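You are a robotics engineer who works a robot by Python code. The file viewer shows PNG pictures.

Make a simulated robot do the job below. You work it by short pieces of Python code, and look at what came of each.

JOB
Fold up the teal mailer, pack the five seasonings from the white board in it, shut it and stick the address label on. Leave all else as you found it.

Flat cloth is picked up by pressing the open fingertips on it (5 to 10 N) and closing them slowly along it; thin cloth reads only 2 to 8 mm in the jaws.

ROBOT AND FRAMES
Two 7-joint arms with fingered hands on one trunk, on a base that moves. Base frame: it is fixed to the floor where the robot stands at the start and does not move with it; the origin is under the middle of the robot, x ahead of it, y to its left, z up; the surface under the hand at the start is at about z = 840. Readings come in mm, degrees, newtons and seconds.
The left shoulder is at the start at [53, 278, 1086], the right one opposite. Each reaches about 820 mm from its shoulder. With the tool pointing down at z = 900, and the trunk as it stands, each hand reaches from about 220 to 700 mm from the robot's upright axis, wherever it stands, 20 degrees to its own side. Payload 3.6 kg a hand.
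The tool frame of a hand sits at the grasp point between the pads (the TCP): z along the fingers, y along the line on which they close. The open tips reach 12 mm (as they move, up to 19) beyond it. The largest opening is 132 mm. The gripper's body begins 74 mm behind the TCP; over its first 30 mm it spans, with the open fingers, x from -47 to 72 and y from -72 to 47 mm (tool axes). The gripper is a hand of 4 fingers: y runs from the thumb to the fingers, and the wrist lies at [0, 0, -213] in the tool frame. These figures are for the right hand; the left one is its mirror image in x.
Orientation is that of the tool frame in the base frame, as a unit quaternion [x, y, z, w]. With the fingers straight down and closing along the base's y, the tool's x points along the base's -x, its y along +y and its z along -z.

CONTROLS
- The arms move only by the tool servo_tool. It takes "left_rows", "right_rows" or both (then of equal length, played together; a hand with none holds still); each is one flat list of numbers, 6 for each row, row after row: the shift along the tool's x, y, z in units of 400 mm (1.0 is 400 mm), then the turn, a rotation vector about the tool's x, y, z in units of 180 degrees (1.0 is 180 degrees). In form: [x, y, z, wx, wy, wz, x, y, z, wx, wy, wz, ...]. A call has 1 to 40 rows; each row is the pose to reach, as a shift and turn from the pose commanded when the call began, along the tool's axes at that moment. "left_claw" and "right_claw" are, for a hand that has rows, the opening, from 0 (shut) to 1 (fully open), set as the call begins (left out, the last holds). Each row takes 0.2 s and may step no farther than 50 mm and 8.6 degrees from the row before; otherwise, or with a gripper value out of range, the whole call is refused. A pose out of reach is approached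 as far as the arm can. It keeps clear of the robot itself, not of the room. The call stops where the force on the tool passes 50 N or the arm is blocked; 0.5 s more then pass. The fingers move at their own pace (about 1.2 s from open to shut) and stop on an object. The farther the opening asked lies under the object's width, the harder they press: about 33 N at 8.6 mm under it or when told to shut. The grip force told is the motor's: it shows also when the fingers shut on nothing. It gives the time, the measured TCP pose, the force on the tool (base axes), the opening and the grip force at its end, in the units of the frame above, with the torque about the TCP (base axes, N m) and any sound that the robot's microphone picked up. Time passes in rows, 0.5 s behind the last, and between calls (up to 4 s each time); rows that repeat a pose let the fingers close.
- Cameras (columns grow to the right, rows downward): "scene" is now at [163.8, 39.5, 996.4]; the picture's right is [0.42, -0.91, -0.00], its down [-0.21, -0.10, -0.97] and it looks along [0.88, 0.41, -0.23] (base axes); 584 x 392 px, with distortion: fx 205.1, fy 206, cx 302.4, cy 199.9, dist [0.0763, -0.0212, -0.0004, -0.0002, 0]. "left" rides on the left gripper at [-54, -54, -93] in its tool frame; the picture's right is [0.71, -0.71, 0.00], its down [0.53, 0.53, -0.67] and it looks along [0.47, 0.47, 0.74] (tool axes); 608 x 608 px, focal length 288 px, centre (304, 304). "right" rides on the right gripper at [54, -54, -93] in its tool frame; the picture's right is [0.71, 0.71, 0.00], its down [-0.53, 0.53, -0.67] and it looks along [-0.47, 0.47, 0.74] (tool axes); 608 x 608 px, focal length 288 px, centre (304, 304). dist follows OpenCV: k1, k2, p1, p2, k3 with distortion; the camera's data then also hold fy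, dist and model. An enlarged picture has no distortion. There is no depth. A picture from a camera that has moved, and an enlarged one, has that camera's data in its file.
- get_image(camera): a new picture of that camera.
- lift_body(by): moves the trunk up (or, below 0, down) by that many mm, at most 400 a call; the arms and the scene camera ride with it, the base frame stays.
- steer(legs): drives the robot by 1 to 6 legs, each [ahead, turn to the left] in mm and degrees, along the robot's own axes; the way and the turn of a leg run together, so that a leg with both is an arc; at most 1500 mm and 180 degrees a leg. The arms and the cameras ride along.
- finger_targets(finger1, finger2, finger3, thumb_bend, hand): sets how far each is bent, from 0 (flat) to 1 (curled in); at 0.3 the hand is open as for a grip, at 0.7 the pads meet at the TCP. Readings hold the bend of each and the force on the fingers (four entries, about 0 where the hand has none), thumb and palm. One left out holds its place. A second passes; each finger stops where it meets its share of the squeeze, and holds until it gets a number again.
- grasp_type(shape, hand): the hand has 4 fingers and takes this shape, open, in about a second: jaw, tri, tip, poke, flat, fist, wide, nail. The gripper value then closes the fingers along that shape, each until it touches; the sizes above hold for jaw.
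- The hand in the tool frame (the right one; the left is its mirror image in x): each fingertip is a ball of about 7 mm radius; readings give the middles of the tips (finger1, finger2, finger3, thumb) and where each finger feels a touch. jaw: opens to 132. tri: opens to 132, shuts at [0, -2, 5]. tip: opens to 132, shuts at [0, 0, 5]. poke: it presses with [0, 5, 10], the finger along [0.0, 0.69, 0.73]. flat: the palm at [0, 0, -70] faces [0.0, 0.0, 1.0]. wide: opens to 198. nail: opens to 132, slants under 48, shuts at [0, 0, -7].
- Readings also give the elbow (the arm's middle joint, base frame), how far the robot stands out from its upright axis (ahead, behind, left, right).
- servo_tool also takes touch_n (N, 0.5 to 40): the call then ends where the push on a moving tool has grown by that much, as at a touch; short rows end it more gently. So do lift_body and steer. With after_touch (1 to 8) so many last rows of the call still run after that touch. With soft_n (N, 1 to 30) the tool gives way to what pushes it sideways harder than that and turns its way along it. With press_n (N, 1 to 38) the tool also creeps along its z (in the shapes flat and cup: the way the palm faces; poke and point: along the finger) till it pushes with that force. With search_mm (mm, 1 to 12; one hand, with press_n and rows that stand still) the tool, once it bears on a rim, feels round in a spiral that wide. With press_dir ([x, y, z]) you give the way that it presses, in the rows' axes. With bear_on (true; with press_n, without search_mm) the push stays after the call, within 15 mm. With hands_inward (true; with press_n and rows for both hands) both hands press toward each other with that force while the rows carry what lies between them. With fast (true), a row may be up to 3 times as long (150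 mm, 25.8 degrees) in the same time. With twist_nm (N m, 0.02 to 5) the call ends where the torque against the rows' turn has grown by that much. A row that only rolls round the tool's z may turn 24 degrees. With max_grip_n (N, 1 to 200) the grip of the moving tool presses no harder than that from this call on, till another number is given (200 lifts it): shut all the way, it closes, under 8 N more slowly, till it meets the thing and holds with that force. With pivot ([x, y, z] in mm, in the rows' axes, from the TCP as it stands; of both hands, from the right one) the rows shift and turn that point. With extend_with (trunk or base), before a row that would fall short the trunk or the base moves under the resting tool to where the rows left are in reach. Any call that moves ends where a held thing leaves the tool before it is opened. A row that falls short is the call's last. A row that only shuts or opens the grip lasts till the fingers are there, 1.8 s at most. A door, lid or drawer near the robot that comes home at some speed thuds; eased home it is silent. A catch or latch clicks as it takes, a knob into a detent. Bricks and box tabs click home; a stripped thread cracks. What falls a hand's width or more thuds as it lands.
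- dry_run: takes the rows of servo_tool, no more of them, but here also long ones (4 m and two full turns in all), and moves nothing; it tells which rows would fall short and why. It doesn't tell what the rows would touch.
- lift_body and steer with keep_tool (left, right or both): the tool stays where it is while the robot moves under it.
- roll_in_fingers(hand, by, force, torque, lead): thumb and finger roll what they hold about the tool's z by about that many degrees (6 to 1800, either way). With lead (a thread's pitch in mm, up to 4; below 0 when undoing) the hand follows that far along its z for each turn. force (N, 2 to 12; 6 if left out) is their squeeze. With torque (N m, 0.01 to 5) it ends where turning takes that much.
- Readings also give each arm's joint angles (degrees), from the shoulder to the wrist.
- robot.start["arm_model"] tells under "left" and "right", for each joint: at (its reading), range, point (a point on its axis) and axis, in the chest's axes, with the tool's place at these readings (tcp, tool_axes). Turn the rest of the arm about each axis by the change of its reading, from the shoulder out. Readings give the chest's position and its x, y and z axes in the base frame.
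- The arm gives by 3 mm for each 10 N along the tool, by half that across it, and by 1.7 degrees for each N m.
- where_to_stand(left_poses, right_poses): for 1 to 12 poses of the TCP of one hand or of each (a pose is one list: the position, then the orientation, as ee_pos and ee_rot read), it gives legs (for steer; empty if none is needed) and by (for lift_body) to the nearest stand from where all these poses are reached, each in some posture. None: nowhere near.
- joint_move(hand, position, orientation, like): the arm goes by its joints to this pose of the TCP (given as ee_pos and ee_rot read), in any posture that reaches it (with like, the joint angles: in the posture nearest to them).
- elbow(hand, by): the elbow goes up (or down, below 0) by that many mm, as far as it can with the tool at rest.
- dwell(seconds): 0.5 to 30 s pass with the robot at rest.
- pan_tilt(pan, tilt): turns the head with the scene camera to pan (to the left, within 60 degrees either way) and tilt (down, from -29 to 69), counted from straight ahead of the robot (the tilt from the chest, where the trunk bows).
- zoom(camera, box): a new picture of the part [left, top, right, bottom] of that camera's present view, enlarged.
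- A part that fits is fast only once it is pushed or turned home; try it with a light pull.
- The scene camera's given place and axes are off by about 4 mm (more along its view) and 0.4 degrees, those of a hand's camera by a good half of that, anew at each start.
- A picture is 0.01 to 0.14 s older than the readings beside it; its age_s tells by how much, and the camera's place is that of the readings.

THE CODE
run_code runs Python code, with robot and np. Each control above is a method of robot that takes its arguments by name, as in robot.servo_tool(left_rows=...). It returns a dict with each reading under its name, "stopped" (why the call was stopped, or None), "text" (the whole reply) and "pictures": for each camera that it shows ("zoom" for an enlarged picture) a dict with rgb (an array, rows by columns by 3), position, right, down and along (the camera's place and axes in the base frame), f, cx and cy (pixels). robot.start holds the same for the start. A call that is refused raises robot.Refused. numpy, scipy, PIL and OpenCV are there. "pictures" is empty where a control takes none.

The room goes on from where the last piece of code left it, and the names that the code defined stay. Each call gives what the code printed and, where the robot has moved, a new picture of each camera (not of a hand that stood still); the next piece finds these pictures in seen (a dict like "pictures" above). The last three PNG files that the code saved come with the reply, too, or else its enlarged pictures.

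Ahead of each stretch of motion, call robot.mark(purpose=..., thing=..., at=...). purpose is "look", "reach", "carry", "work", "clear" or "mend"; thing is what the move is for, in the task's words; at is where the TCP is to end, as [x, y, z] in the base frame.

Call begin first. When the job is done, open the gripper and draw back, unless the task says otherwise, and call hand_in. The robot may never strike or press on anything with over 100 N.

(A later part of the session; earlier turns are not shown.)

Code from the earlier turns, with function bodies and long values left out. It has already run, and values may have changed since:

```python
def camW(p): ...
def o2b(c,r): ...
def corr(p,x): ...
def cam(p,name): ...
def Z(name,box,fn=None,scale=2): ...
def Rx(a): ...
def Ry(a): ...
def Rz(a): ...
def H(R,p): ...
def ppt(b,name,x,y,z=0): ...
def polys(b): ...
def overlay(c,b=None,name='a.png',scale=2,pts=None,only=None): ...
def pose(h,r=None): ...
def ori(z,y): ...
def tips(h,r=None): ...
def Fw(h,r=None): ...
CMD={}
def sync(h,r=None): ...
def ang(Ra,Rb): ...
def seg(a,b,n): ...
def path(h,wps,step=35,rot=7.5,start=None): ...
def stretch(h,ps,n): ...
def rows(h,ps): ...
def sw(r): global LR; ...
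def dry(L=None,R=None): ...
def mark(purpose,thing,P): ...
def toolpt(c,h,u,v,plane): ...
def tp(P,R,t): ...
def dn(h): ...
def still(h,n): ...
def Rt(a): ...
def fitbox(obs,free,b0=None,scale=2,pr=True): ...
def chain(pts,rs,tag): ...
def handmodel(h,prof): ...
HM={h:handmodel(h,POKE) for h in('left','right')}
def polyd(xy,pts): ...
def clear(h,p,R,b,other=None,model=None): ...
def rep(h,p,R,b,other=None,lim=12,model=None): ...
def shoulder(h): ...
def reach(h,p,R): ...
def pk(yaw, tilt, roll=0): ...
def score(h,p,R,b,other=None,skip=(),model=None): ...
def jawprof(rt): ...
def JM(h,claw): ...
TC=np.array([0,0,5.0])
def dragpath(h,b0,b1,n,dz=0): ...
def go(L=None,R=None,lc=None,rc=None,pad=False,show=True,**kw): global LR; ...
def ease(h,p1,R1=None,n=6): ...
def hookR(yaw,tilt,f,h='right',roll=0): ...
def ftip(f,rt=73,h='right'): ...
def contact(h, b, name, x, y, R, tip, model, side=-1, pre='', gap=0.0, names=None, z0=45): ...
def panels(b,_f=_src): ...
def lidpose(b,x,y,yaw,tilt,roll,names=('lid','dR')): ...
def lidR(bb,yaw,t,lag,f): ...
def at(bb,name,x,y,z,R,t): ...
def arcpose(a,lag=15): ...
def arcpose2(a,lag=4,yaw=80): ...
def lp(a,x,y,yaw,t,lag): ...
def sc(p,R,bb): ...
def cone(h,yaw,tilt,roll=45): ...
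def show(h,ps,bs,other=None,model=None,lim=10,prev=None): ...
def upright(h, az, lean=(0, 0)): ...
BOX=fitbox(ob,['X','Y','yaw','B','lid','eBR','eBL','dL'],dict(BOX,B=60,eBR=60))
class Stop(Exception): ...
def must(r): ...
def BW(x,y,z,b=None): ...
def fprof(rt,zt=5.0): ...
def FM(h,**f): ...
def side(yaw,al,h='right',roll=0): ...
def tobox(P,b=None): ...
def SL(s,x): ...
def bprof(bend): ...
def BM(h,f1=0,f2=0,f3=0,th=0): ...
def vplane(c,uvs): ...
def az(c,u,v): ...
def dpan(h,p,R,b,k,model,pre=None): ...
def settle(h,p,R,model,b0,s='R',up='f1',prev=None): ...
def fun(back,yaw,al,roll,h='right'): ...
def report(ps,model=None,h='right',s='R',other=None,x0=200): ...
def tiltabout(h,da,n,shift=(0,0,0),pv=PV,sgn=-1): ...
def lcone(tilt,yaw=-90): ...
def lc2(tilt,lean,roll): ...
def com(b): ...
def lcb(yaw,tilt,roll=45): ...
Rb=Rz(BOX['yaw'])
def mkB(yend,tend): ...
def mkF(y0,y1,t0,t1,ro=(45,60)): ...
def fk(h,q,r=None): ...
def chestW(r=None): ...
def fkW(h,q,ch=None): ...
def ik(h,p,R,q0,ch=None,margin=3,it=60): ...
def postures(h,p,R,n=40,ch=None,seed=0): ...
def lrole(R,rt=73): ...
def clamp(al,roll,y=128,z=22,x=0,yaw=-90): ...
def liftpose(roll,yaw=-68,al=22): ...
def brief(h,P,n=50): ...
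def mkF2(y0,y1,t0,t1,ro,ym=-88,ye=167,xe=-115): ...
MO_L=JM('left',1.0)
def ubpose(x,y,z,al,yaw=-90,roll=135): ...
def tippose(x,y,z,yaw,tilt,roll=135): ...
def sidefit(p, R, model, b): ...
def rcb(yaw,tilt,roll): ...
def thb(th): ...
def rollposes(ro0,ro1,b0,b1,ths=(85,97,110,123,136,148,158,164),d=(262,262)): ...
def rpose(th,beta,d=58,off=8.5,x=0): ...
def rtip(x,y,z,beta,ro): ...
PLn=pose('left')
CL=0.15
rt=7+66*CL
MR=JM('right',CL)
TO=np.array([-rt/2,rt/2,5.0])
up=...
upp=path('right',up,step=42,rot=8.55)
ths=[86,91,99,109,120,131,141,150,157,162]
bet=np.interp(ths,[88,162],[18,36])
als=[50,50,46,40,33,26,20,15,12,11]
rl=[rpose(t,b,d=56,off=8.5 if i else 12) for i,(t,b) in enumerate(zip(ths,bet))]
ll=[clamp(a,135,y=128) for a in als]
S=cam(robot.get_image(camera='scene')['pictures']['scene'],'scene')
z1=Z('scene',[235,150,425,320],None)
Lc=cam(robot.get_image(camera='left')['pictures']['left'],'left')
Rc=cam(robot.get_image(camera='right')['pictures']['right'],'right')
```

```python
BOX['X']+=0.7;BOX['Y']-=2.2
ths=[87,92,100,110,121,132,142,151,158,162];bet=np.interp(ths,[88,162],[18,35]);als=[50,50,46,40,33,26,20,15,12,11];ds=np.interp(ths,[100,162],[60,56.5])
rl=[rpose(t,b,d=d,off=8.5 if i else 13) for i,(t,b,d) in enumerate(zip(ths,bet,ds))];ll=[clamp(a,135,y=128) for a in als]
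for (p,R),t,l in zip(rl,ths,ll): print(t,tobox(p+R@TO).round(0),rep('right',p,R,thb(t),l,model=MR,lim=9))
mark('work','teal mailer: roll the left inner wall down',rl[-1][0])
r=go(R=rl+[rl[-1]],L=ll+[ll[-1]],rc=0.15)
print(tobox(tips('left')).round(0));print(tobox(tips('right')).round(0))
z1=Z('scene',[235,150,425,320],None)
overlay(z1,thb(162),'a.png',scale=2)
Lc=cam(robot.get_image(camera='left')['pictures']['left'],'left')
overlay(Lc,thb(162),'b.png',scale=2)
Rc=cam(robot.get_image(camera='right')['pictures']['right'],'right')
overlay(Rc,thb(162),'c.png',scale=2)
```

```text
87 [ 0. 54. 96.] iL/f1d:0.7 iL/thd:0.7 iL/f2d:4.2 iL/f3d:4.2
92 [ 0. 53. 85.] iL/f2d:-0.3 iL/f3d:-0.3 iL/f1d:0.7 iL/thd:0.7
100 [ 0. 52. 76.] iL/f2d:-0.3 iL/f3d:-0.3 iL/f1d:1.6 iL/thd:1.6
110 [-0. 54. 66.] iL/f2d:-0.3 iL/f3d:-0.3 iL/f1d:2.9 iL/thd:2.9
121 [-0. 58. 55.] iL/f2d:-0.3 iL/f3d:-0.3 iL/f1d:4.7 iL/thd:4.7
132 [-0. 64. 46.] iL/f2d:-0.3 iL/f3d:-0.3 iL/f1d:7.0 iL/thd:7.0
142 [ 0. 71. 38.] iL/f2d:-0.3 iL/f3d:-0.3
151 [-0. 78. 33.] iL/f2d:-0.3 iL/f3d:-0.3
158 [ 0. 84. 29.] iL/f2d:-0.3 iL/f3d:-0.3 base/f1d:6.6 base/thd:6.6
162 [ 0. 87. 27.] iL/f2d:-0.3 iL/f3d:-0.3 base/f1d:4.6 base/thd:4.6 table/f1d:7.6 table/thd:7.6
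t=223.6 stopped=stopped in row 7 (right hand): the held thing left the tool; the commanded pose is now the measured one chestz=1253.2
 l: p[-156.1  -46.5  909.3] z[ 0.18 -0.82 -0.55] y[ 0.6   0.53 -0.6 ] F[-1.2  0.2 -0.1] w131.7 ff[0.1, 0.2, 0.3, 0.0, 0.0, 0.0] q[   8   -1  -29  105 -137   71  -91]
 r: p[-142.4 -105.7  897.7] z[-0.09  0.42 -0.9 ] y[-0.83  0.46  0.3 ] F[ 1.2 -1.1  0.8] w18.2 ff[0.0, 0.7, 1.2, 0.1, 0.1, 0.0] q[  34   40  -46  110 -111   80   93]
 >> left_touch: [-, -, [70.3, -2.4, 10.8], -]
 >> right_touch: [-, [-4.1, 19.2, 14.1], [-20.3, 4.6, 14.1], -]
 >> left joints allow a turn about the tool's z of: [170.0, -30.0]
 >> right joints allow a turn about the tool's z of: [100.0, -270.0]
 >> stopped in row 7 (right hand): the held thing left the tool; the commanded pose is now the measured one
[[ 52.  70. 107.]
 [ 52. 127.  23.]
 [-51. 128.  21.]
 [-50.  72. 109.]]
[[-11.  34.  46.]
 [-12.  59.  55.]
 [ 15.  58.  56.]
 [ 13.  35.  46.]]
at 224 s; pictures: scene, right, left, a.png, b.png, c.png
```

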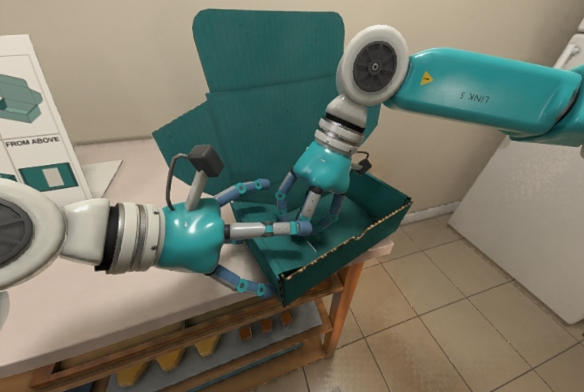

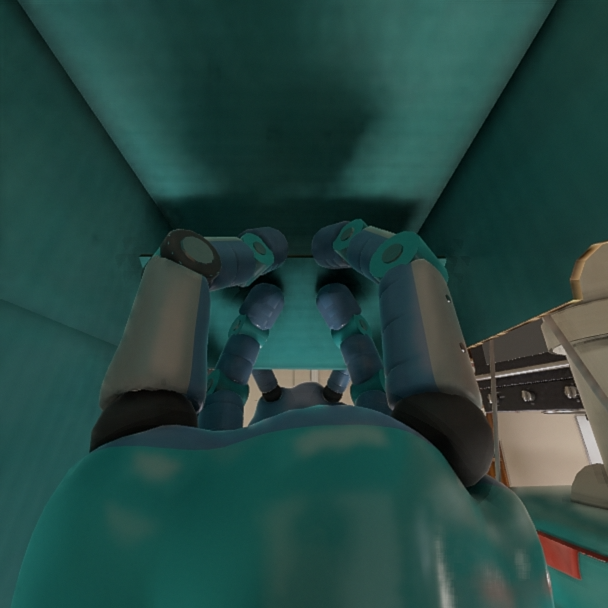

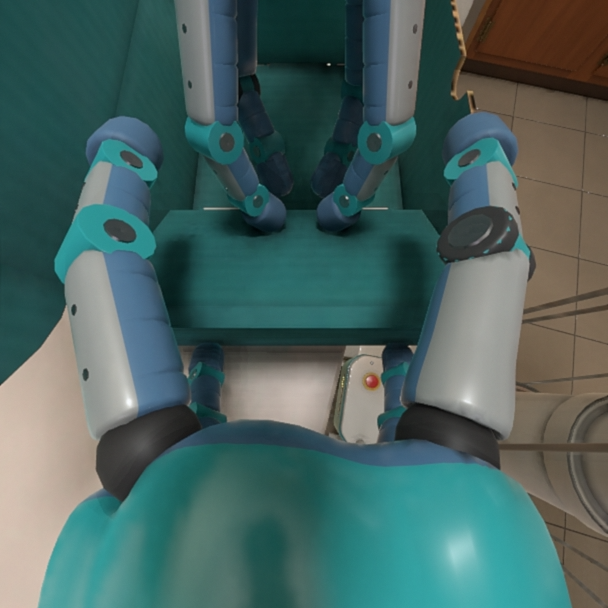

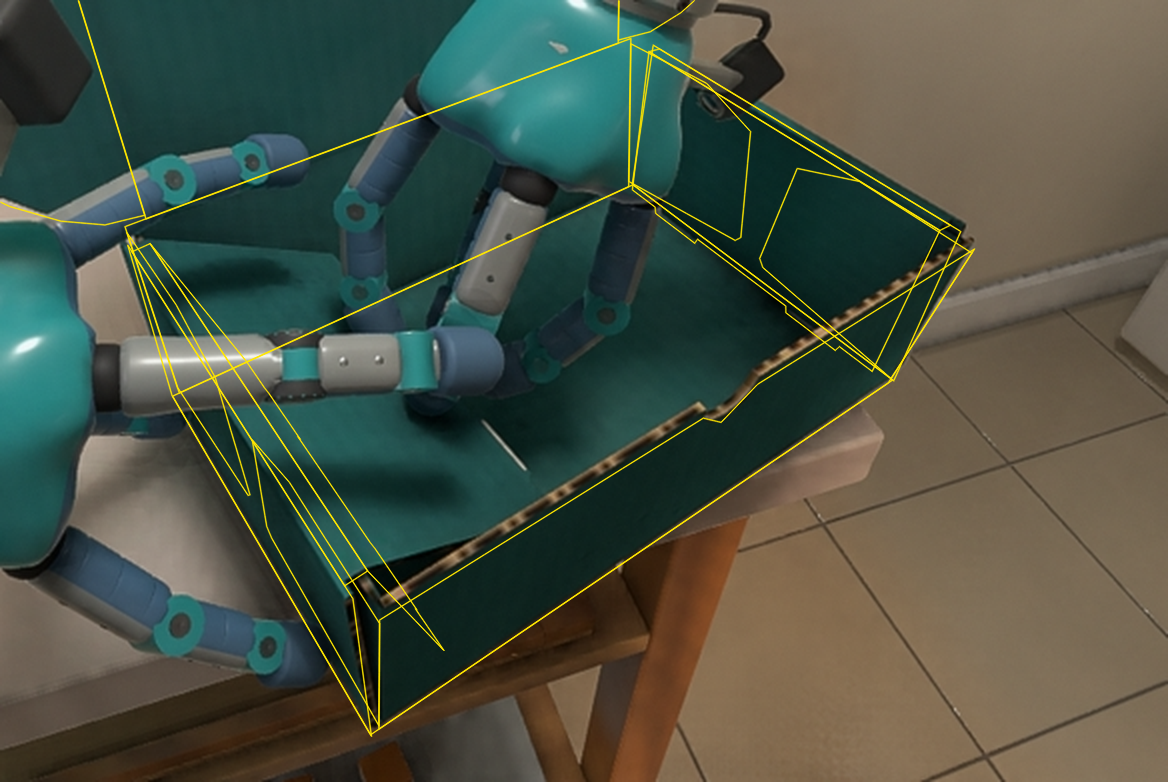

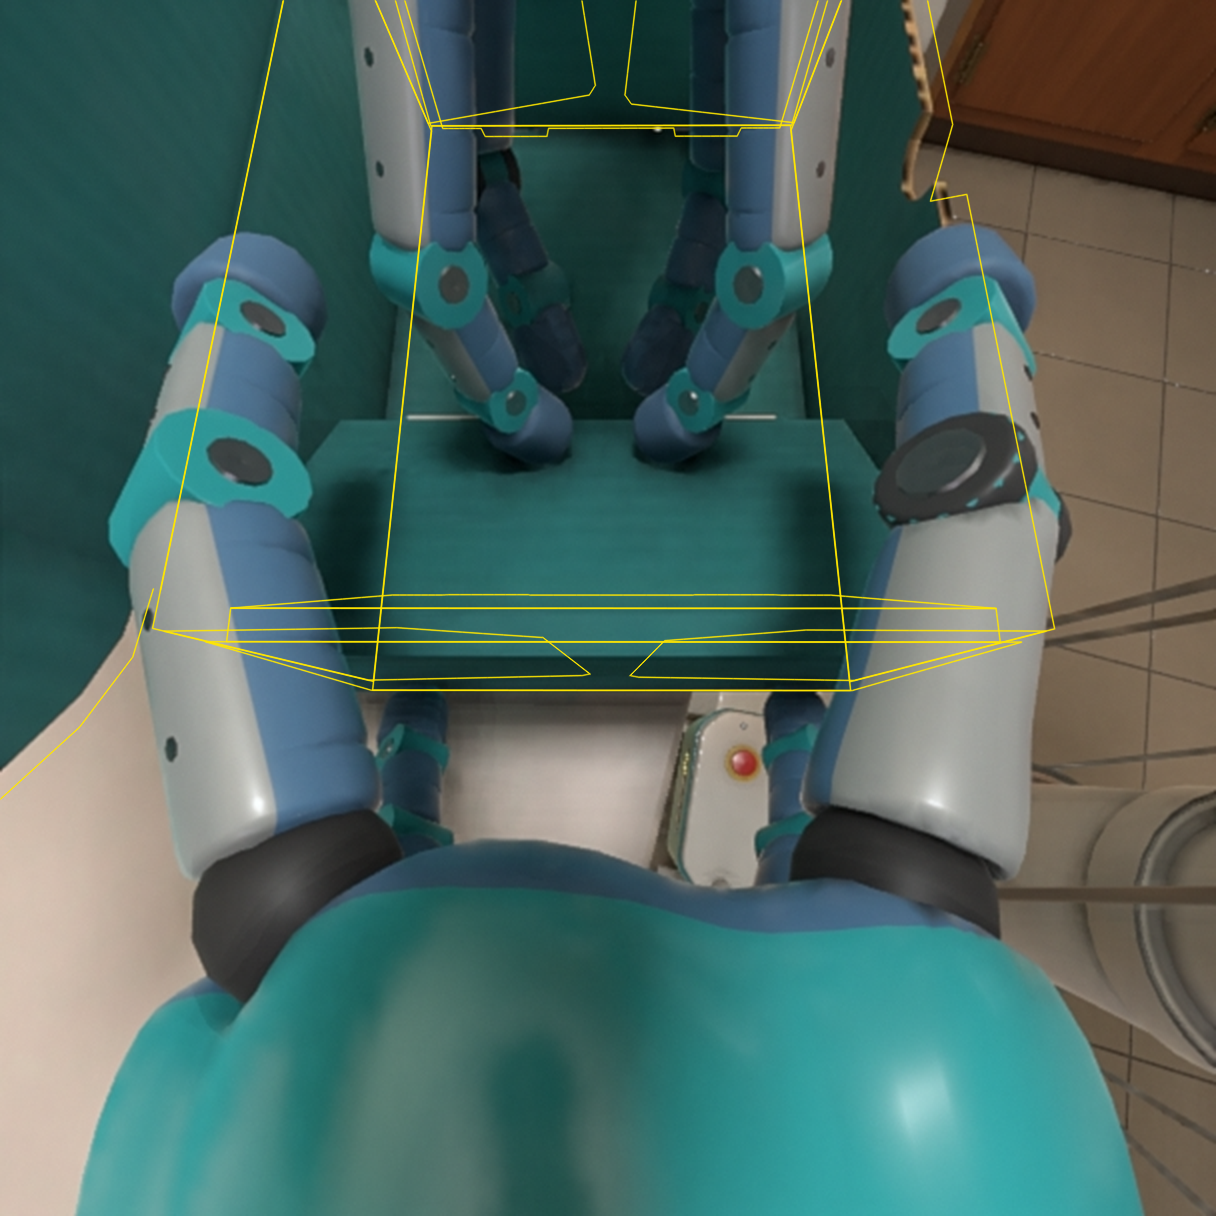

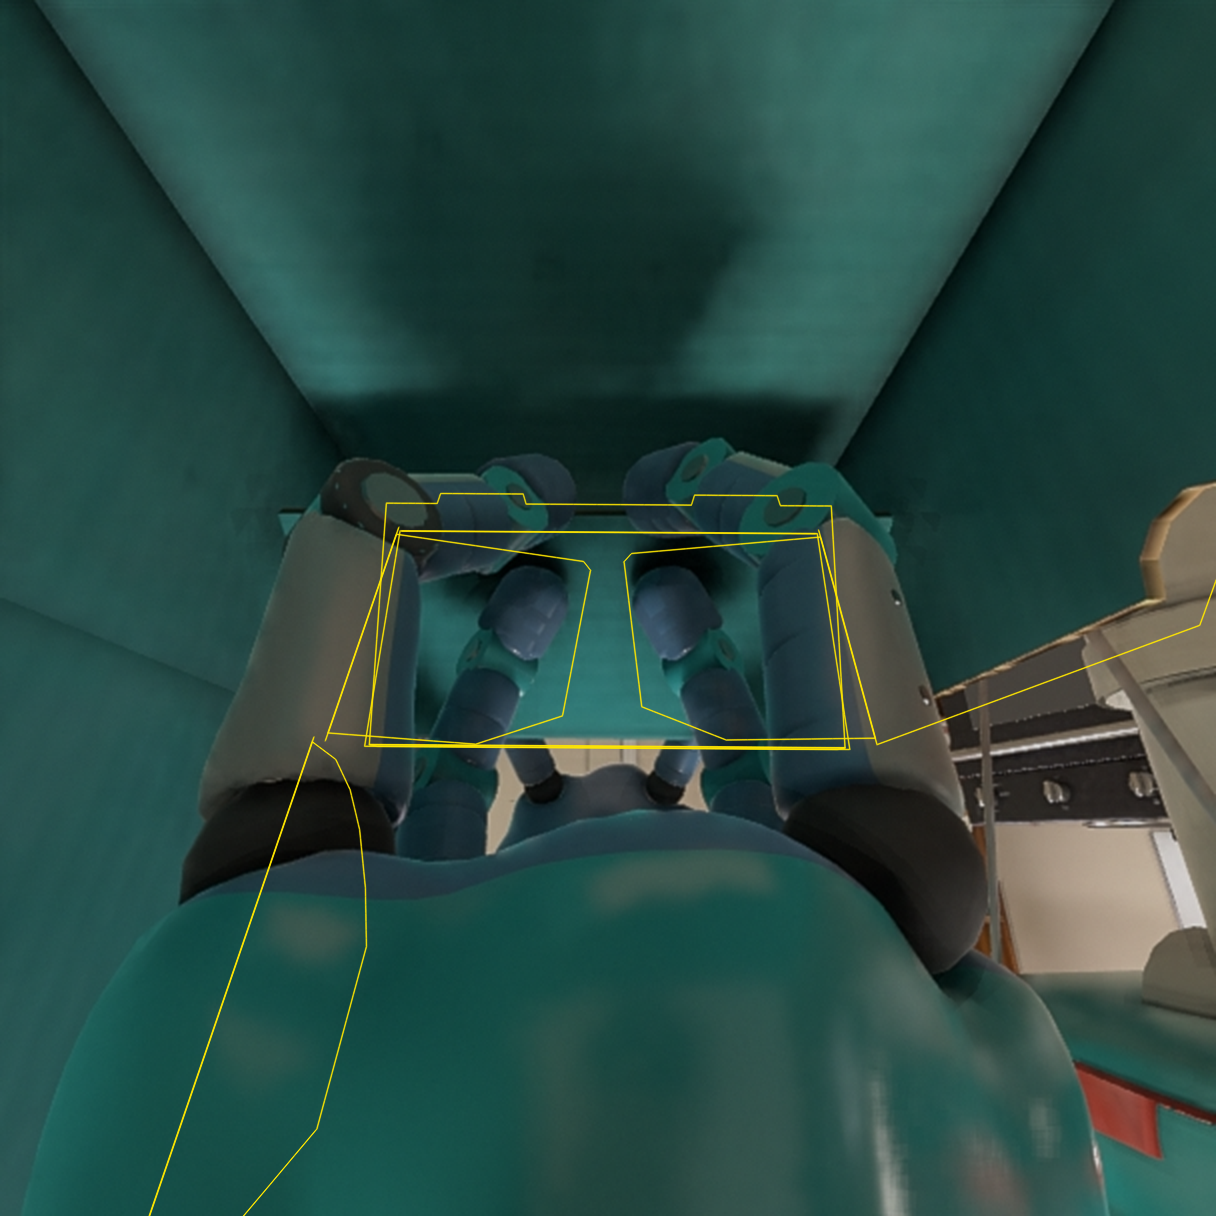

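```python
BOX['X']+=2.6;BOX['Y']+=1.0;BOX['F']=88
ths=[131,141,150,157,162];bet=np.interp(ths,[88,162],[18,35]);als=[27,21,16,12,11];ds=np.interp(ths,[100,162],[60,56.5])
rl=[rpose(t,b,d=d) for t,b,d in zip(ths,bet,ds)];ll=[clamp(a,135,y=127.6) for a in als]
print([round(ang(a[1],b[1])) for a,b in zip([CMD['left']]+ll,ll)],[round(np.linalg.norm(a[0]-b[0])) for a,b in zip([CMD['right']]+rl,rl)])
mark('work','teal mailer: roll the left inner wall down',rl[-1][0])
r=go(R=rl+[rl[-1]],L=ll+[ll[-1]])
print(tobox(tips('left')).round(0));print(tobox(tips('right')).round(0))
z1=Z('scene',[235,150,425,320],None)
overlay(z1,thb(162),'a.png',scale=2)
Rc=Z('right',[140,190,470,400],None)
overlay(Rc,None,'c.png',scale=2)
```

```text
[6, 6, 5, 4, 1] [14, 11, 9, 7, 5]
t=225.6 stopped=None chestz=1252.5
 l: p[-159.1  -25.2  914.7] z[ 0.22 -0.96 -0.19] y[ 0.66  0.29 -0.69] F[-0.6  1.4 -0.4] w131.8 ff[0.0, 0.5, 0.9, 0.0, 0.0, 0.1] q[   0    1  -23   99 -108   59 -118]
 r: p[-148.8  -74.6  865.5] z[-0.13  0.56 -0.82] y[-0.82  0.4   0.41] F[ 0.6 -1.4  1.5] w18.1 ff[0.0, 1.1, 1.1, 0.1, 0.1, 0.0] q[  30   35  -47  103 -108   72   85]
 >> left_touch: [-, [-1.3, 72.2, 10.2], [73.2, -1.3, 11.1], -]
 >> right_touch: [-, [-4.1, 13.5, 12.6], [-14.8, 3.5, 11.7], -]
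 >> left joints allow a turn about the tool's z of: [60.0, -90.0]
 >> right joints allow a turn about the tool's z of: [120.0, -260.0]
[[ 51. 110. 123.]
 [ 51. 131.  22.]
 [-52. 130.  21.]
 [-52. 110. 123.]]
[[-13.  68.  12.]
 [-11.  86.  26.]
 [ 10.  86.  26.]
 [ 11.  68.  12.]]
at 226 s; pictures: scene, right, left, a.png, c.png
```

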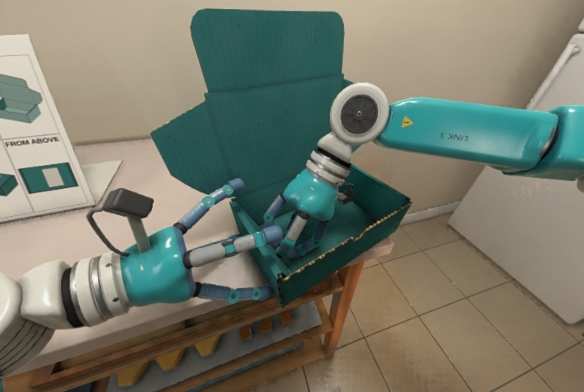

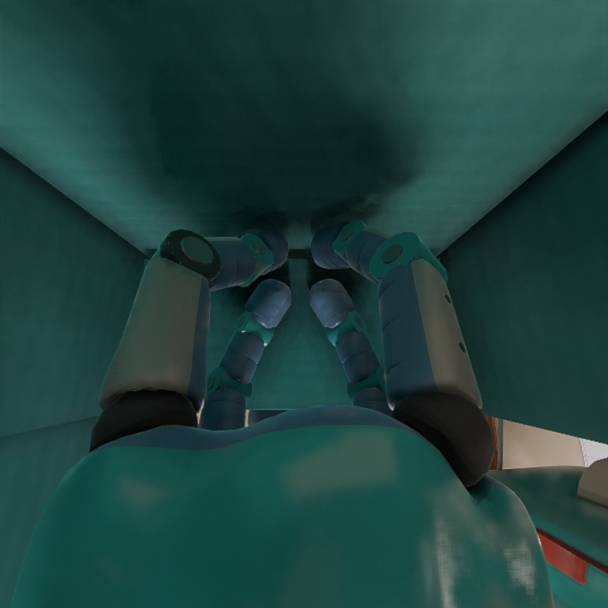

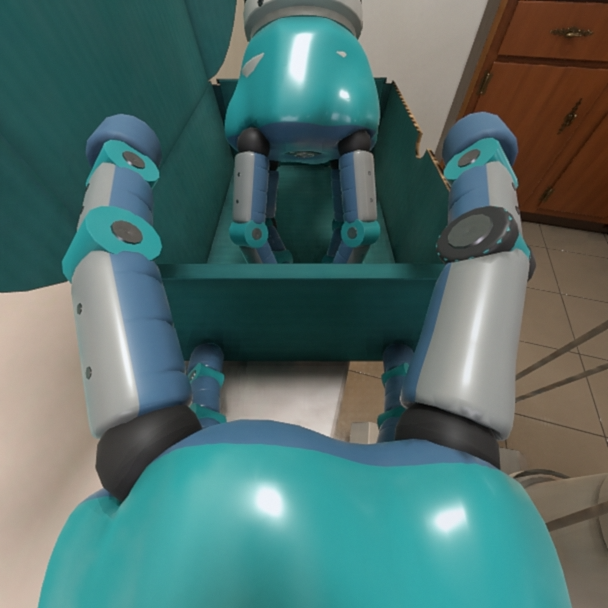

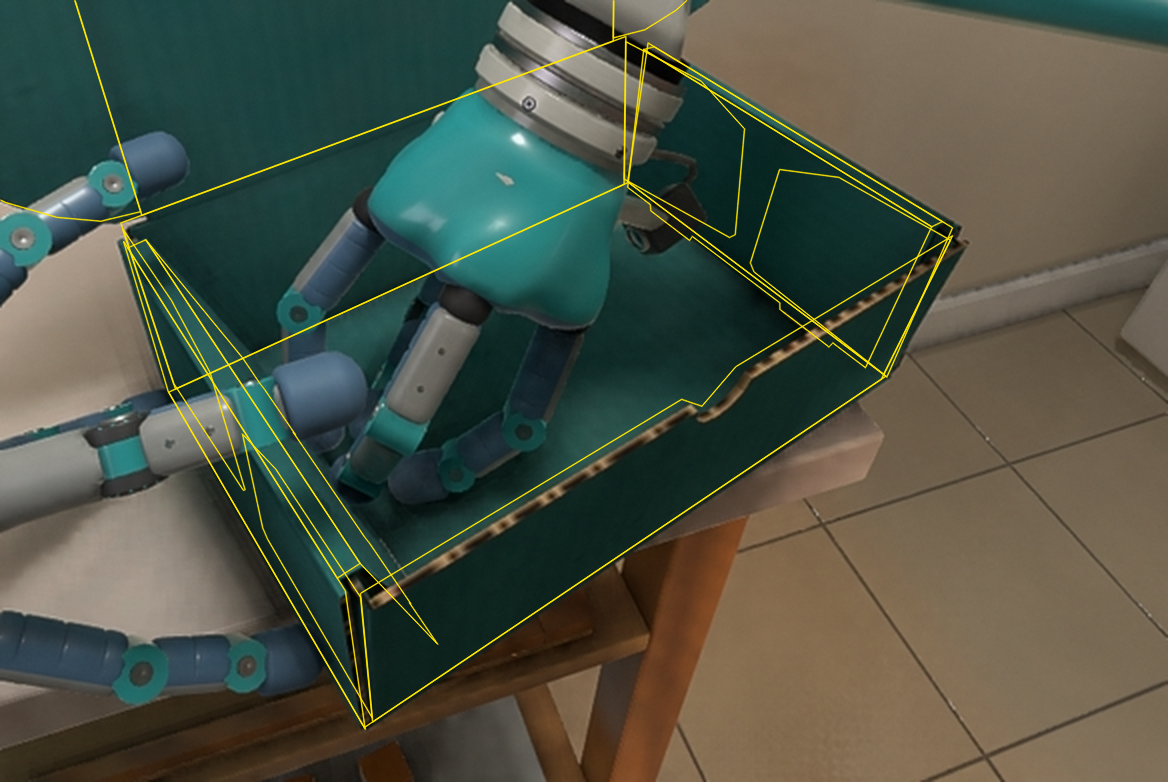

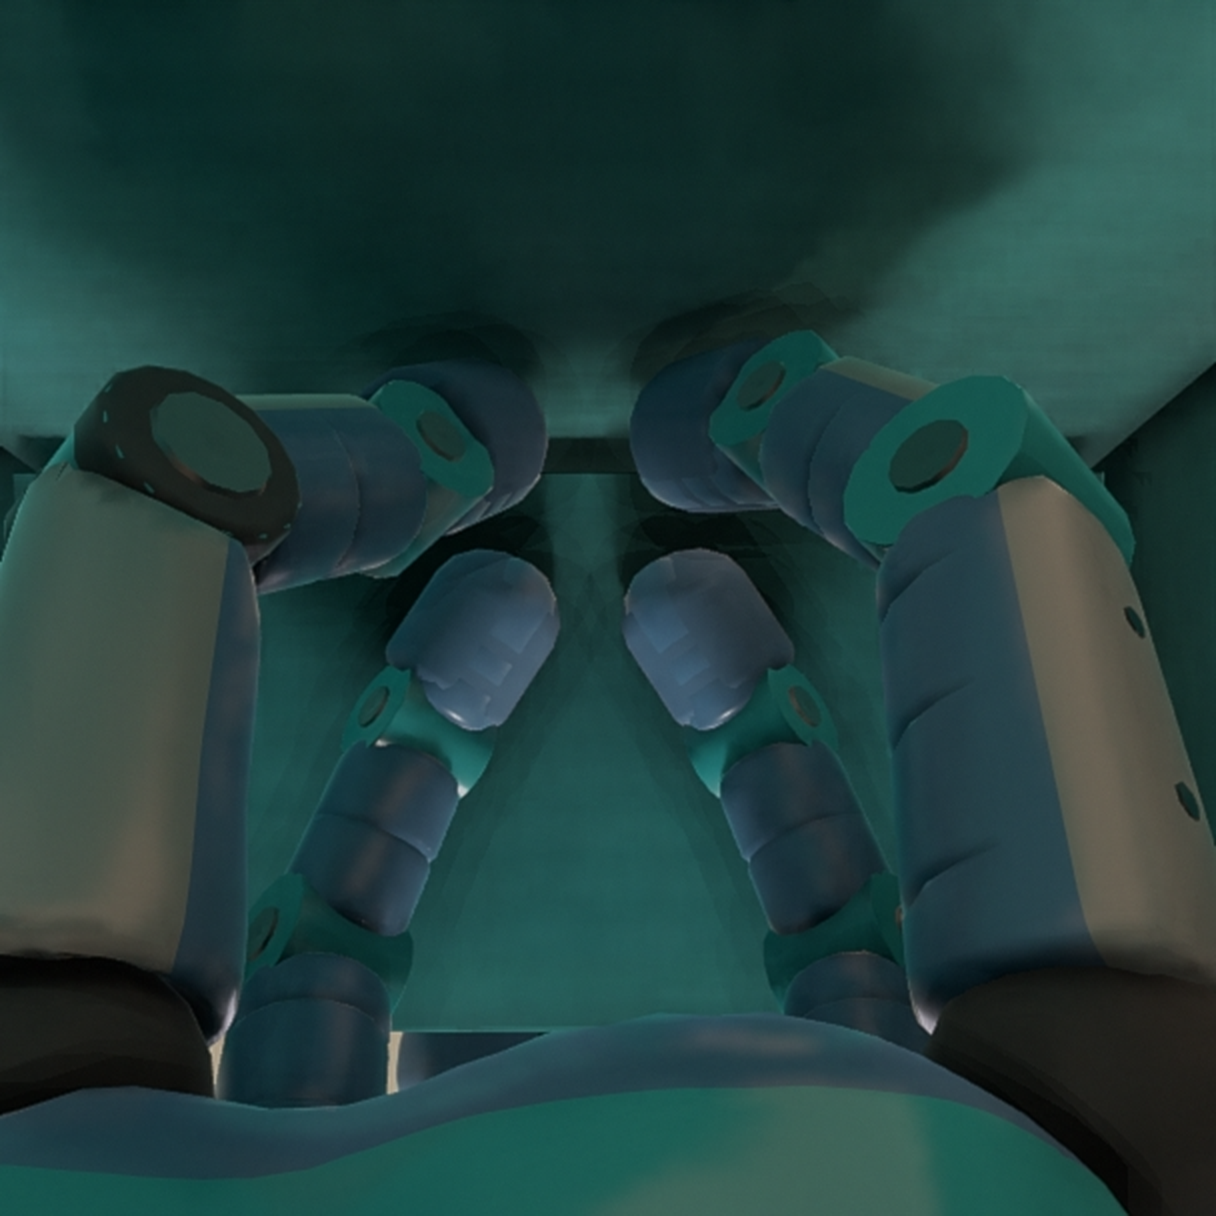

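```python
BOX['F']=85
p0,R0=CMD['right'];dY=Rb@np.array([0,1.0,0])
ps=[(p0+np.array([0,0,dz]),R0) for dz in (0.5,1.2,2,2.8,3.4,4,4,4,4)]
mark('work','teal mailer: press the left inner wall out against the ears',p0+dY*24)
r=go(R=ps,press_n=24,press_dir=[float(x) for x in R0.T@dY])
tl,tr=tobox(tips('left')),tobox(tips('right'));print(tl.round(1));print(tr.round(1));print('gap',(tl[1:3,1].mean()-tr[1:3,1].mean()).round(1))
z1=Z('scene',[235,150,425,320],None)
overlay(z1,None,'a.png',scale=2)
Rc=Z('right',[140,190,470,400],None)
overlay(Rc,None,'c.png',scale=2)
```

```text
t=227.9 stopped=None chestz=1252.5
 l: p[-161.1  -20.4  913.6] z[ 0.22 -0.95 -0.22] y[ 0.66  0.31 -0.68] F[-4.6 15.3  1.4] w131.8 ff[0.0, 7.1, 7.7, 0.0, 0.1, 0.0] q[   0    2  -23  100 -109   60 -116]
 r: p[-154.3  -50.1  871. ] z[-0.13  0.55 -0.82] y[-0.82  0.41  0.4 ] F[  3.7 -14.9   5.8] w17.9 ff[0.0, 8.3, 7.7, 0.0, 0.1, 0.0] q[  31   32  -48  103 -111   72   89]
 >> left_mean force: [-8.3, 12.06, 1.91]
 >> left_touch: [-, [-1.0, 73.1, 9.0], [73.2, -1.0, 8.0], -]
 >> right_mean force: [8.25, -12.29, 3.94]
 >> right_touch: [-, [-4.6, 17.7, 8.8], [-17.1, 4.1, 8.9], -]
 >> right joints allow a turn about the tool's z of: [110.0, -270.0]
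[[ 49.8 114.2 122.1]
 [ 51.8 135.9  20.4]
 [-52.5 136.1  19.8]
 [-52.7 114.1 121.3]]
[[-12.6  92.6  17.9]
 [-10.3 110.1  31.3]
 [  9.9 109.4  31. ]
 [ 10.9  93.3  17.9]]
gap 26.2
at 229 s; pictures: scene, right, left, a.png, c.png
```

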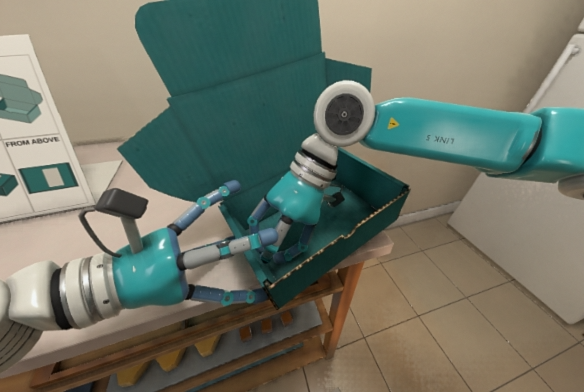

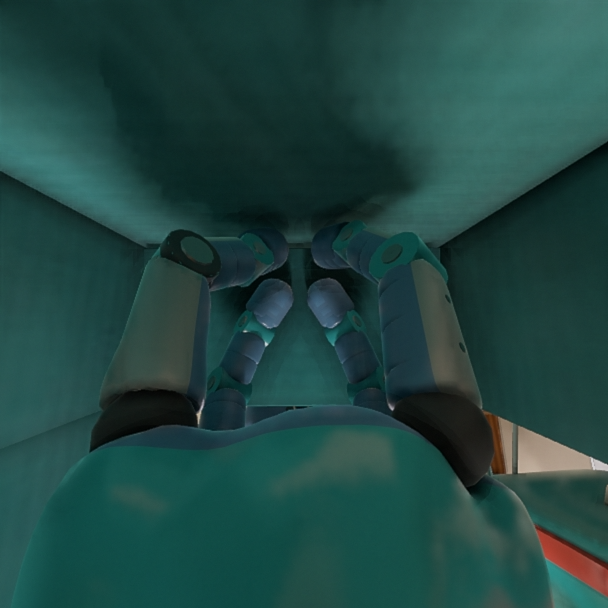

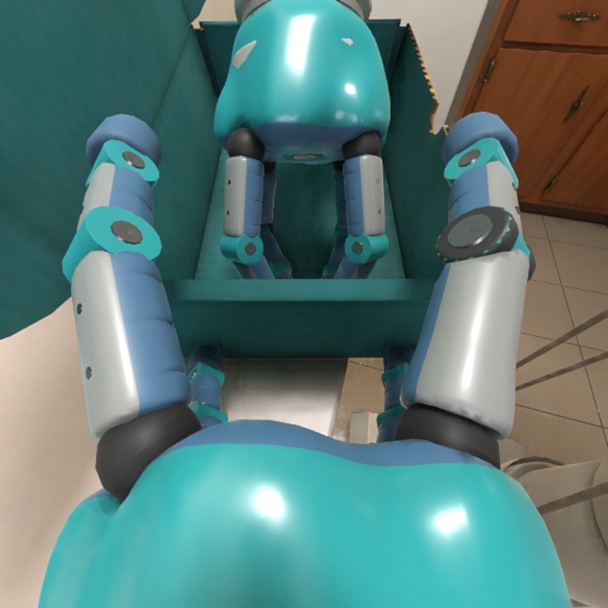

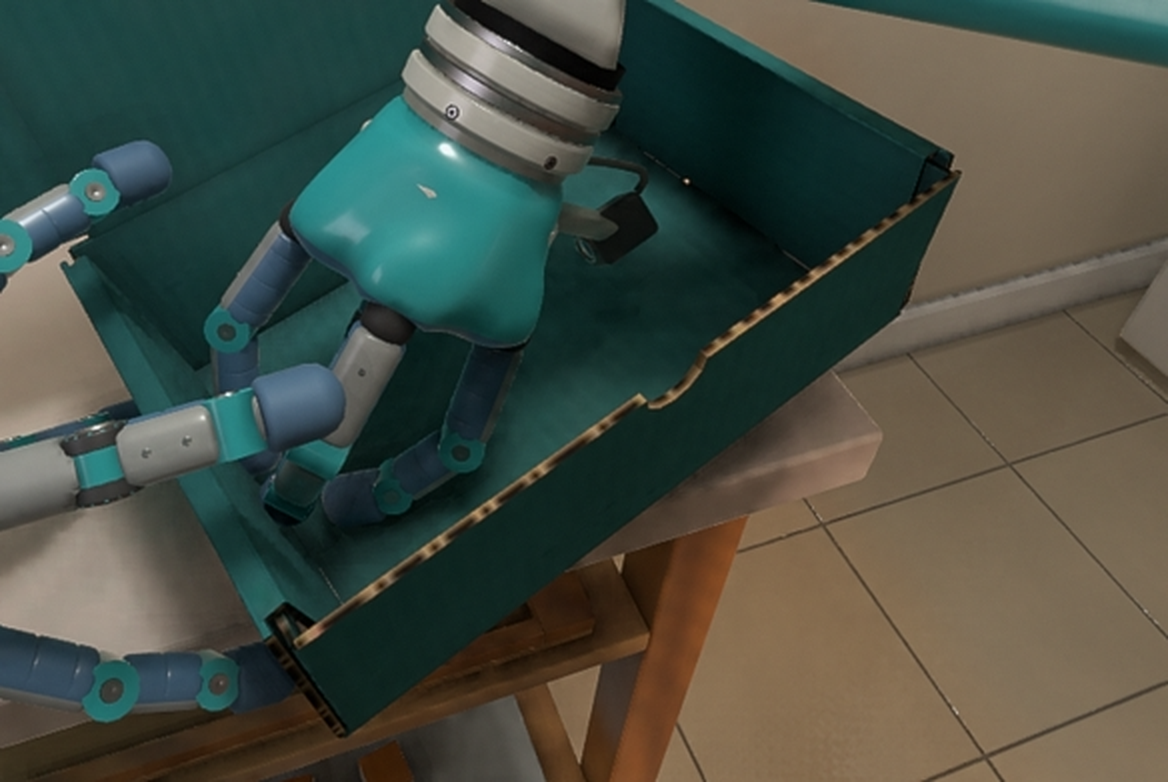

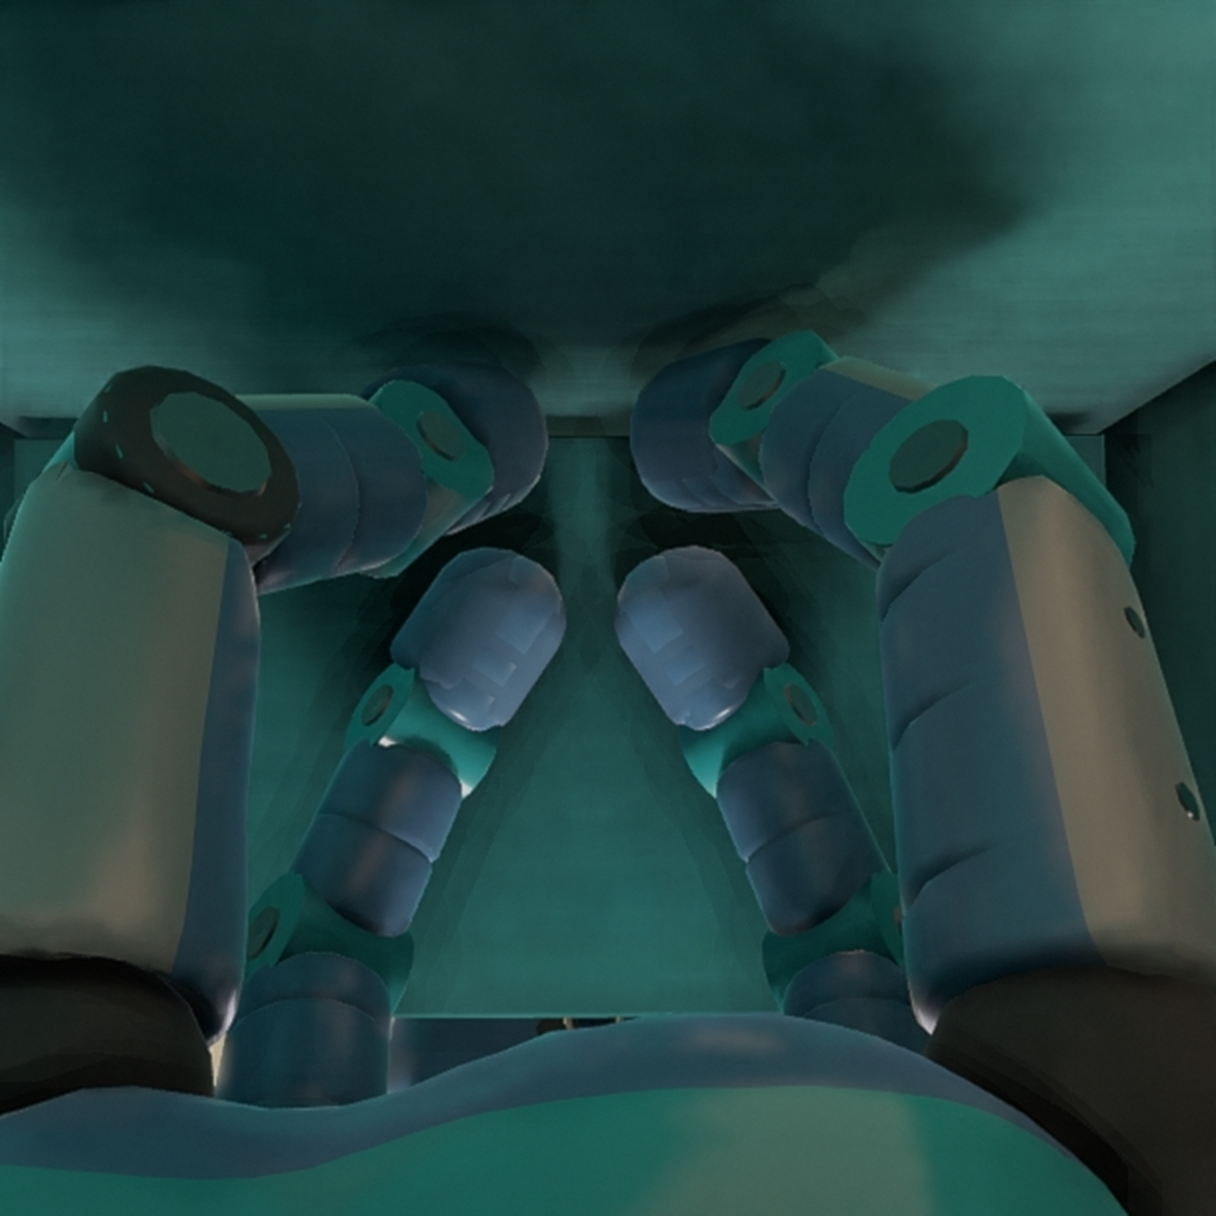

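```python
ob=[(z1,(960,173),('F',-153,-116.5,0)),(z1,(298,643),('F',-153,116.5,0)),(z1,(346,736),('base',-76,119.3,-1.5)),(z1,(903,310),('base',-76,-119.3,-1.5)),(z1,(72,241),('B',153.5,116.5,0)),(z1,(642,400),('F',-153,11,0)),(z1,(705,354),('F',-153,-11,0))]
bT=fitbox(ob,['X','Y','yaw','roll','dz','F'],thb(165))
ob2=[(z1,(262,622),('tL',-72.5,197,-1.5)),(z1,(283,600),('tL',-72.5,203.4,-1.5)),(z1,(60,264),('sL',76.5,197,-1.5))]
bT=fitbox(ob2,['sL','tL'],bT)
overlay(z1,bT,'a.png')
overlay(Rc,bT,'c.png')
print(tobox(tips('left'),bT).round(1));print(tobox(tips('right'),bT).round(1))
```

```text
{'X': -131.5, 'Y': -140.5, 'yaw': 12.6, 'roll': -10.1, 'dz': 19.9, 'F': 85.0} res [ 1. -2. -2.  2.  2. -3. -2.  4. -0.  1.  1. -2. -0.  0.]
{'sL': 88.8, 'tL': 96.1} res [-4. -5. -1.  1.  4.  3.]
[[ 47.8  88.9 119.6]
 [ 49.7 128.1  23.3]
 [-54.6 127.6  22.6]
 [-54.6  88.2 118.7]]
[[-14.4  85.5  13.2]
 [-12.2 100.3  29.4]
 [  8.   99.9  29. ]
 [  9.1  86.3  13.4]]
at 229 s; pictures: a.png, c.png
```

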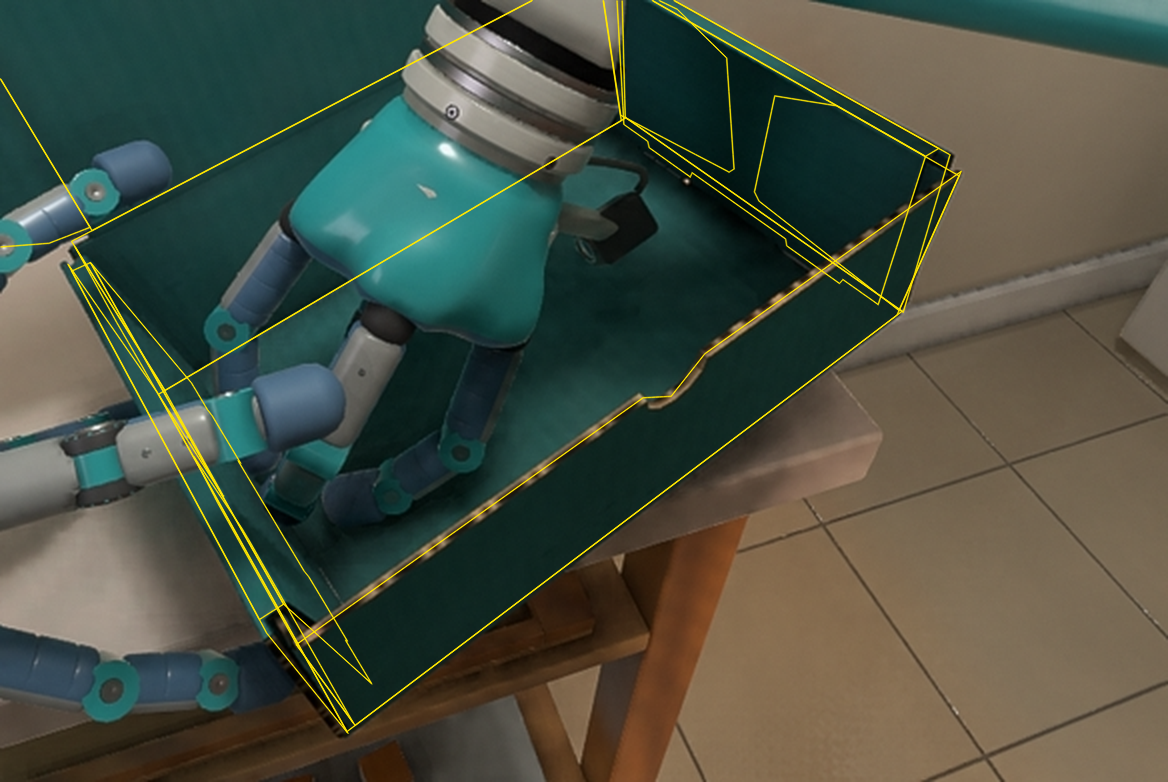

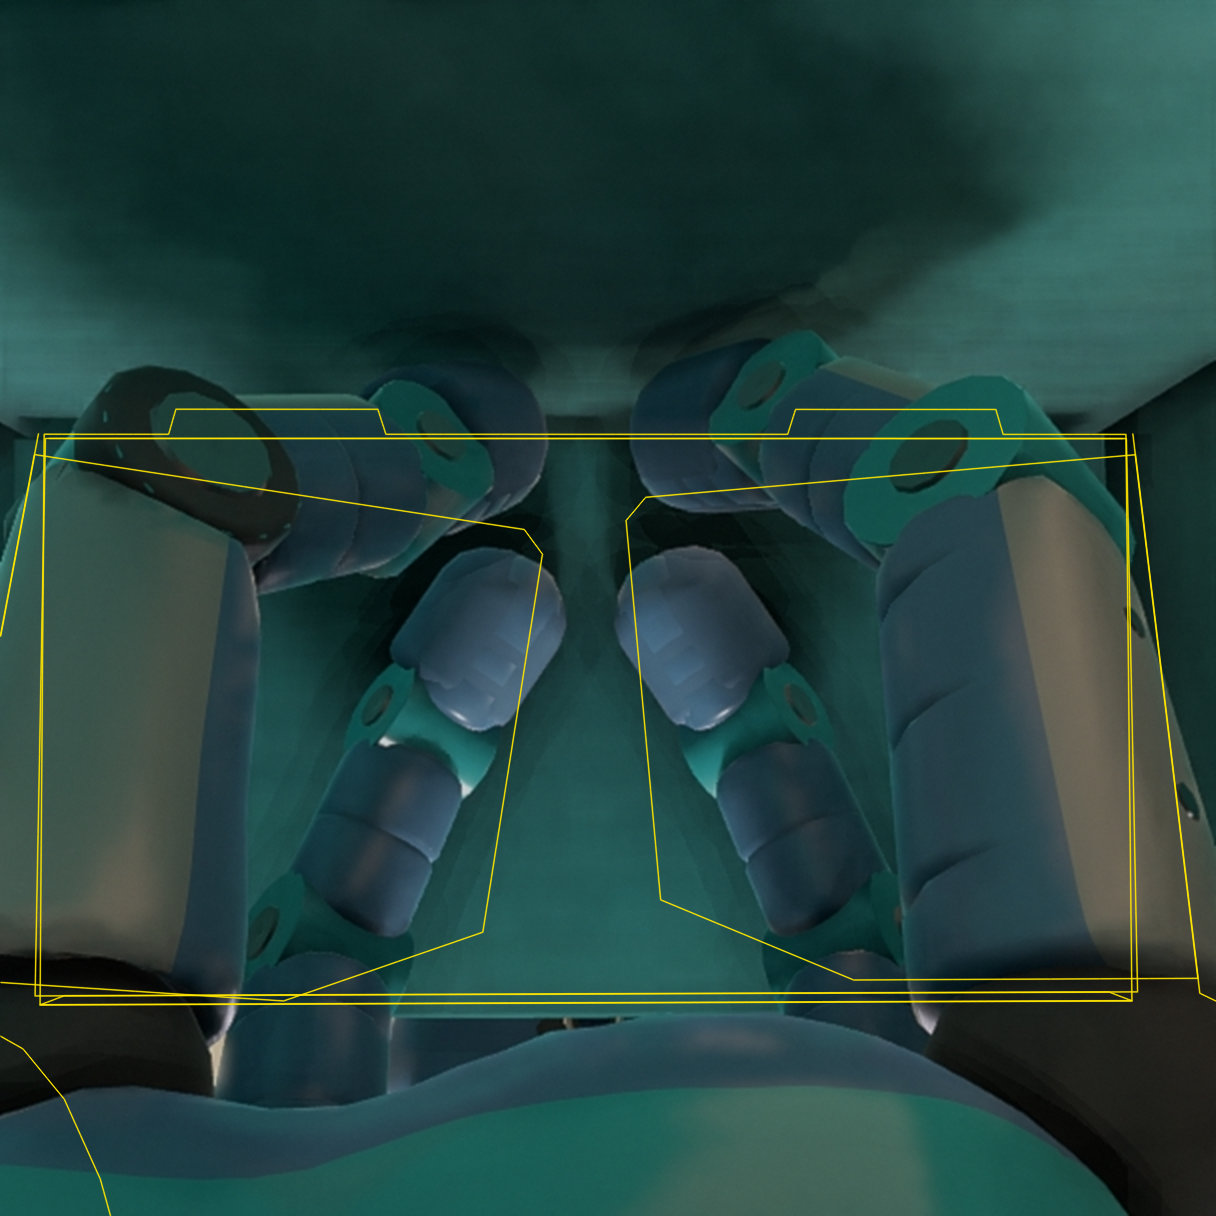

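```python
p0,R0=CMD['right'];print(p0,pose('right')[0])
ps=[(p0+np.array([0,0,dz]),R0) for dz in (-0.7,-1.4,-2.1,-2.7,-3.2,-3.5,-3.5,-3.5,-3.5,-3.5,-3.5)]
mark('work','teal mailer: press the left inner wall out against the ears',p0+dY*6)
r=go(R=ps,press_n=25,press_dir=[float(x) for x in R0.T@dY])
tl,tr=tobox(tips('left')),tobox(tips('right'));print(tl.round(1));print(tr.round(1));print('gap',(tl[1:3,1].mean()-tr[1:3,1].mean()).round(1))
z1=Z('scene',[235,150,425,320],None)
overlay(z1,None,'a.png',scale=2)
Rc=Z('right',[140,190,470,400],None)
overlay(Rc,None,'c.png',scale=2)
```

```text
[-155.98572968  -43.42970248  869.5       ] [-154.26956346  -50.1041095   871.        ]
t=231.2 stopped=None chestz=1251.8
 l: p[-160.1  -17.2  911.8] z[ 0.23 -0.95 -0.23] y[ 0.66  0.33 -0.68] F[-2.8 19.5 -1. ] w131.8 ff[0.0, 9.5, 10.4, 0.1, 0.0, 0.1] q[   0    2  -23  101 -110   60 -116]
 r: p[-155.8  -39.8  870.5] z[-0.13  0.55 -0.83] y[-0.82  0.41  0.4 ] F[  4.  -24.1  12.3] w18.9 ff[3.4, 14.2, 10.9, 0.0, 2.8, 0.0] q[  32   31  -49  103 -112   72   90]
 >> left_mean force: [-10.94, 16.67, -0.69]
 >> left_touch: [-, [-2.0, 72.0, 9.0], [72.6, -1.9, 7.9], -]
 >> right_mean force: [12.03, -20.27, 10.81]
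 >> right_touch: [[33.9, -4.1, -3.2], [-4.0, 18.8, 11.5], [-18.6, 3.8, 12.0], [4.3, -17.1, 13.6]]
 >> right joints allow a turn about the tool's z of: [110.0, -270.0]
[[ 51.4 116.6 120.1]
 [ 53.6 139.8  18.8]
 [-49.9 138.7  18.2]
 [-51.  116.  119.2]]
[[-11.5 102.4  18.2]
 [-11.9 123.   31.5]
 [ 12.  123.1  30.9]
 [ 10.9 103.5  18.8]]
gap 16.2
at 231 s; pictures: scene, right, a.png, c.png
```

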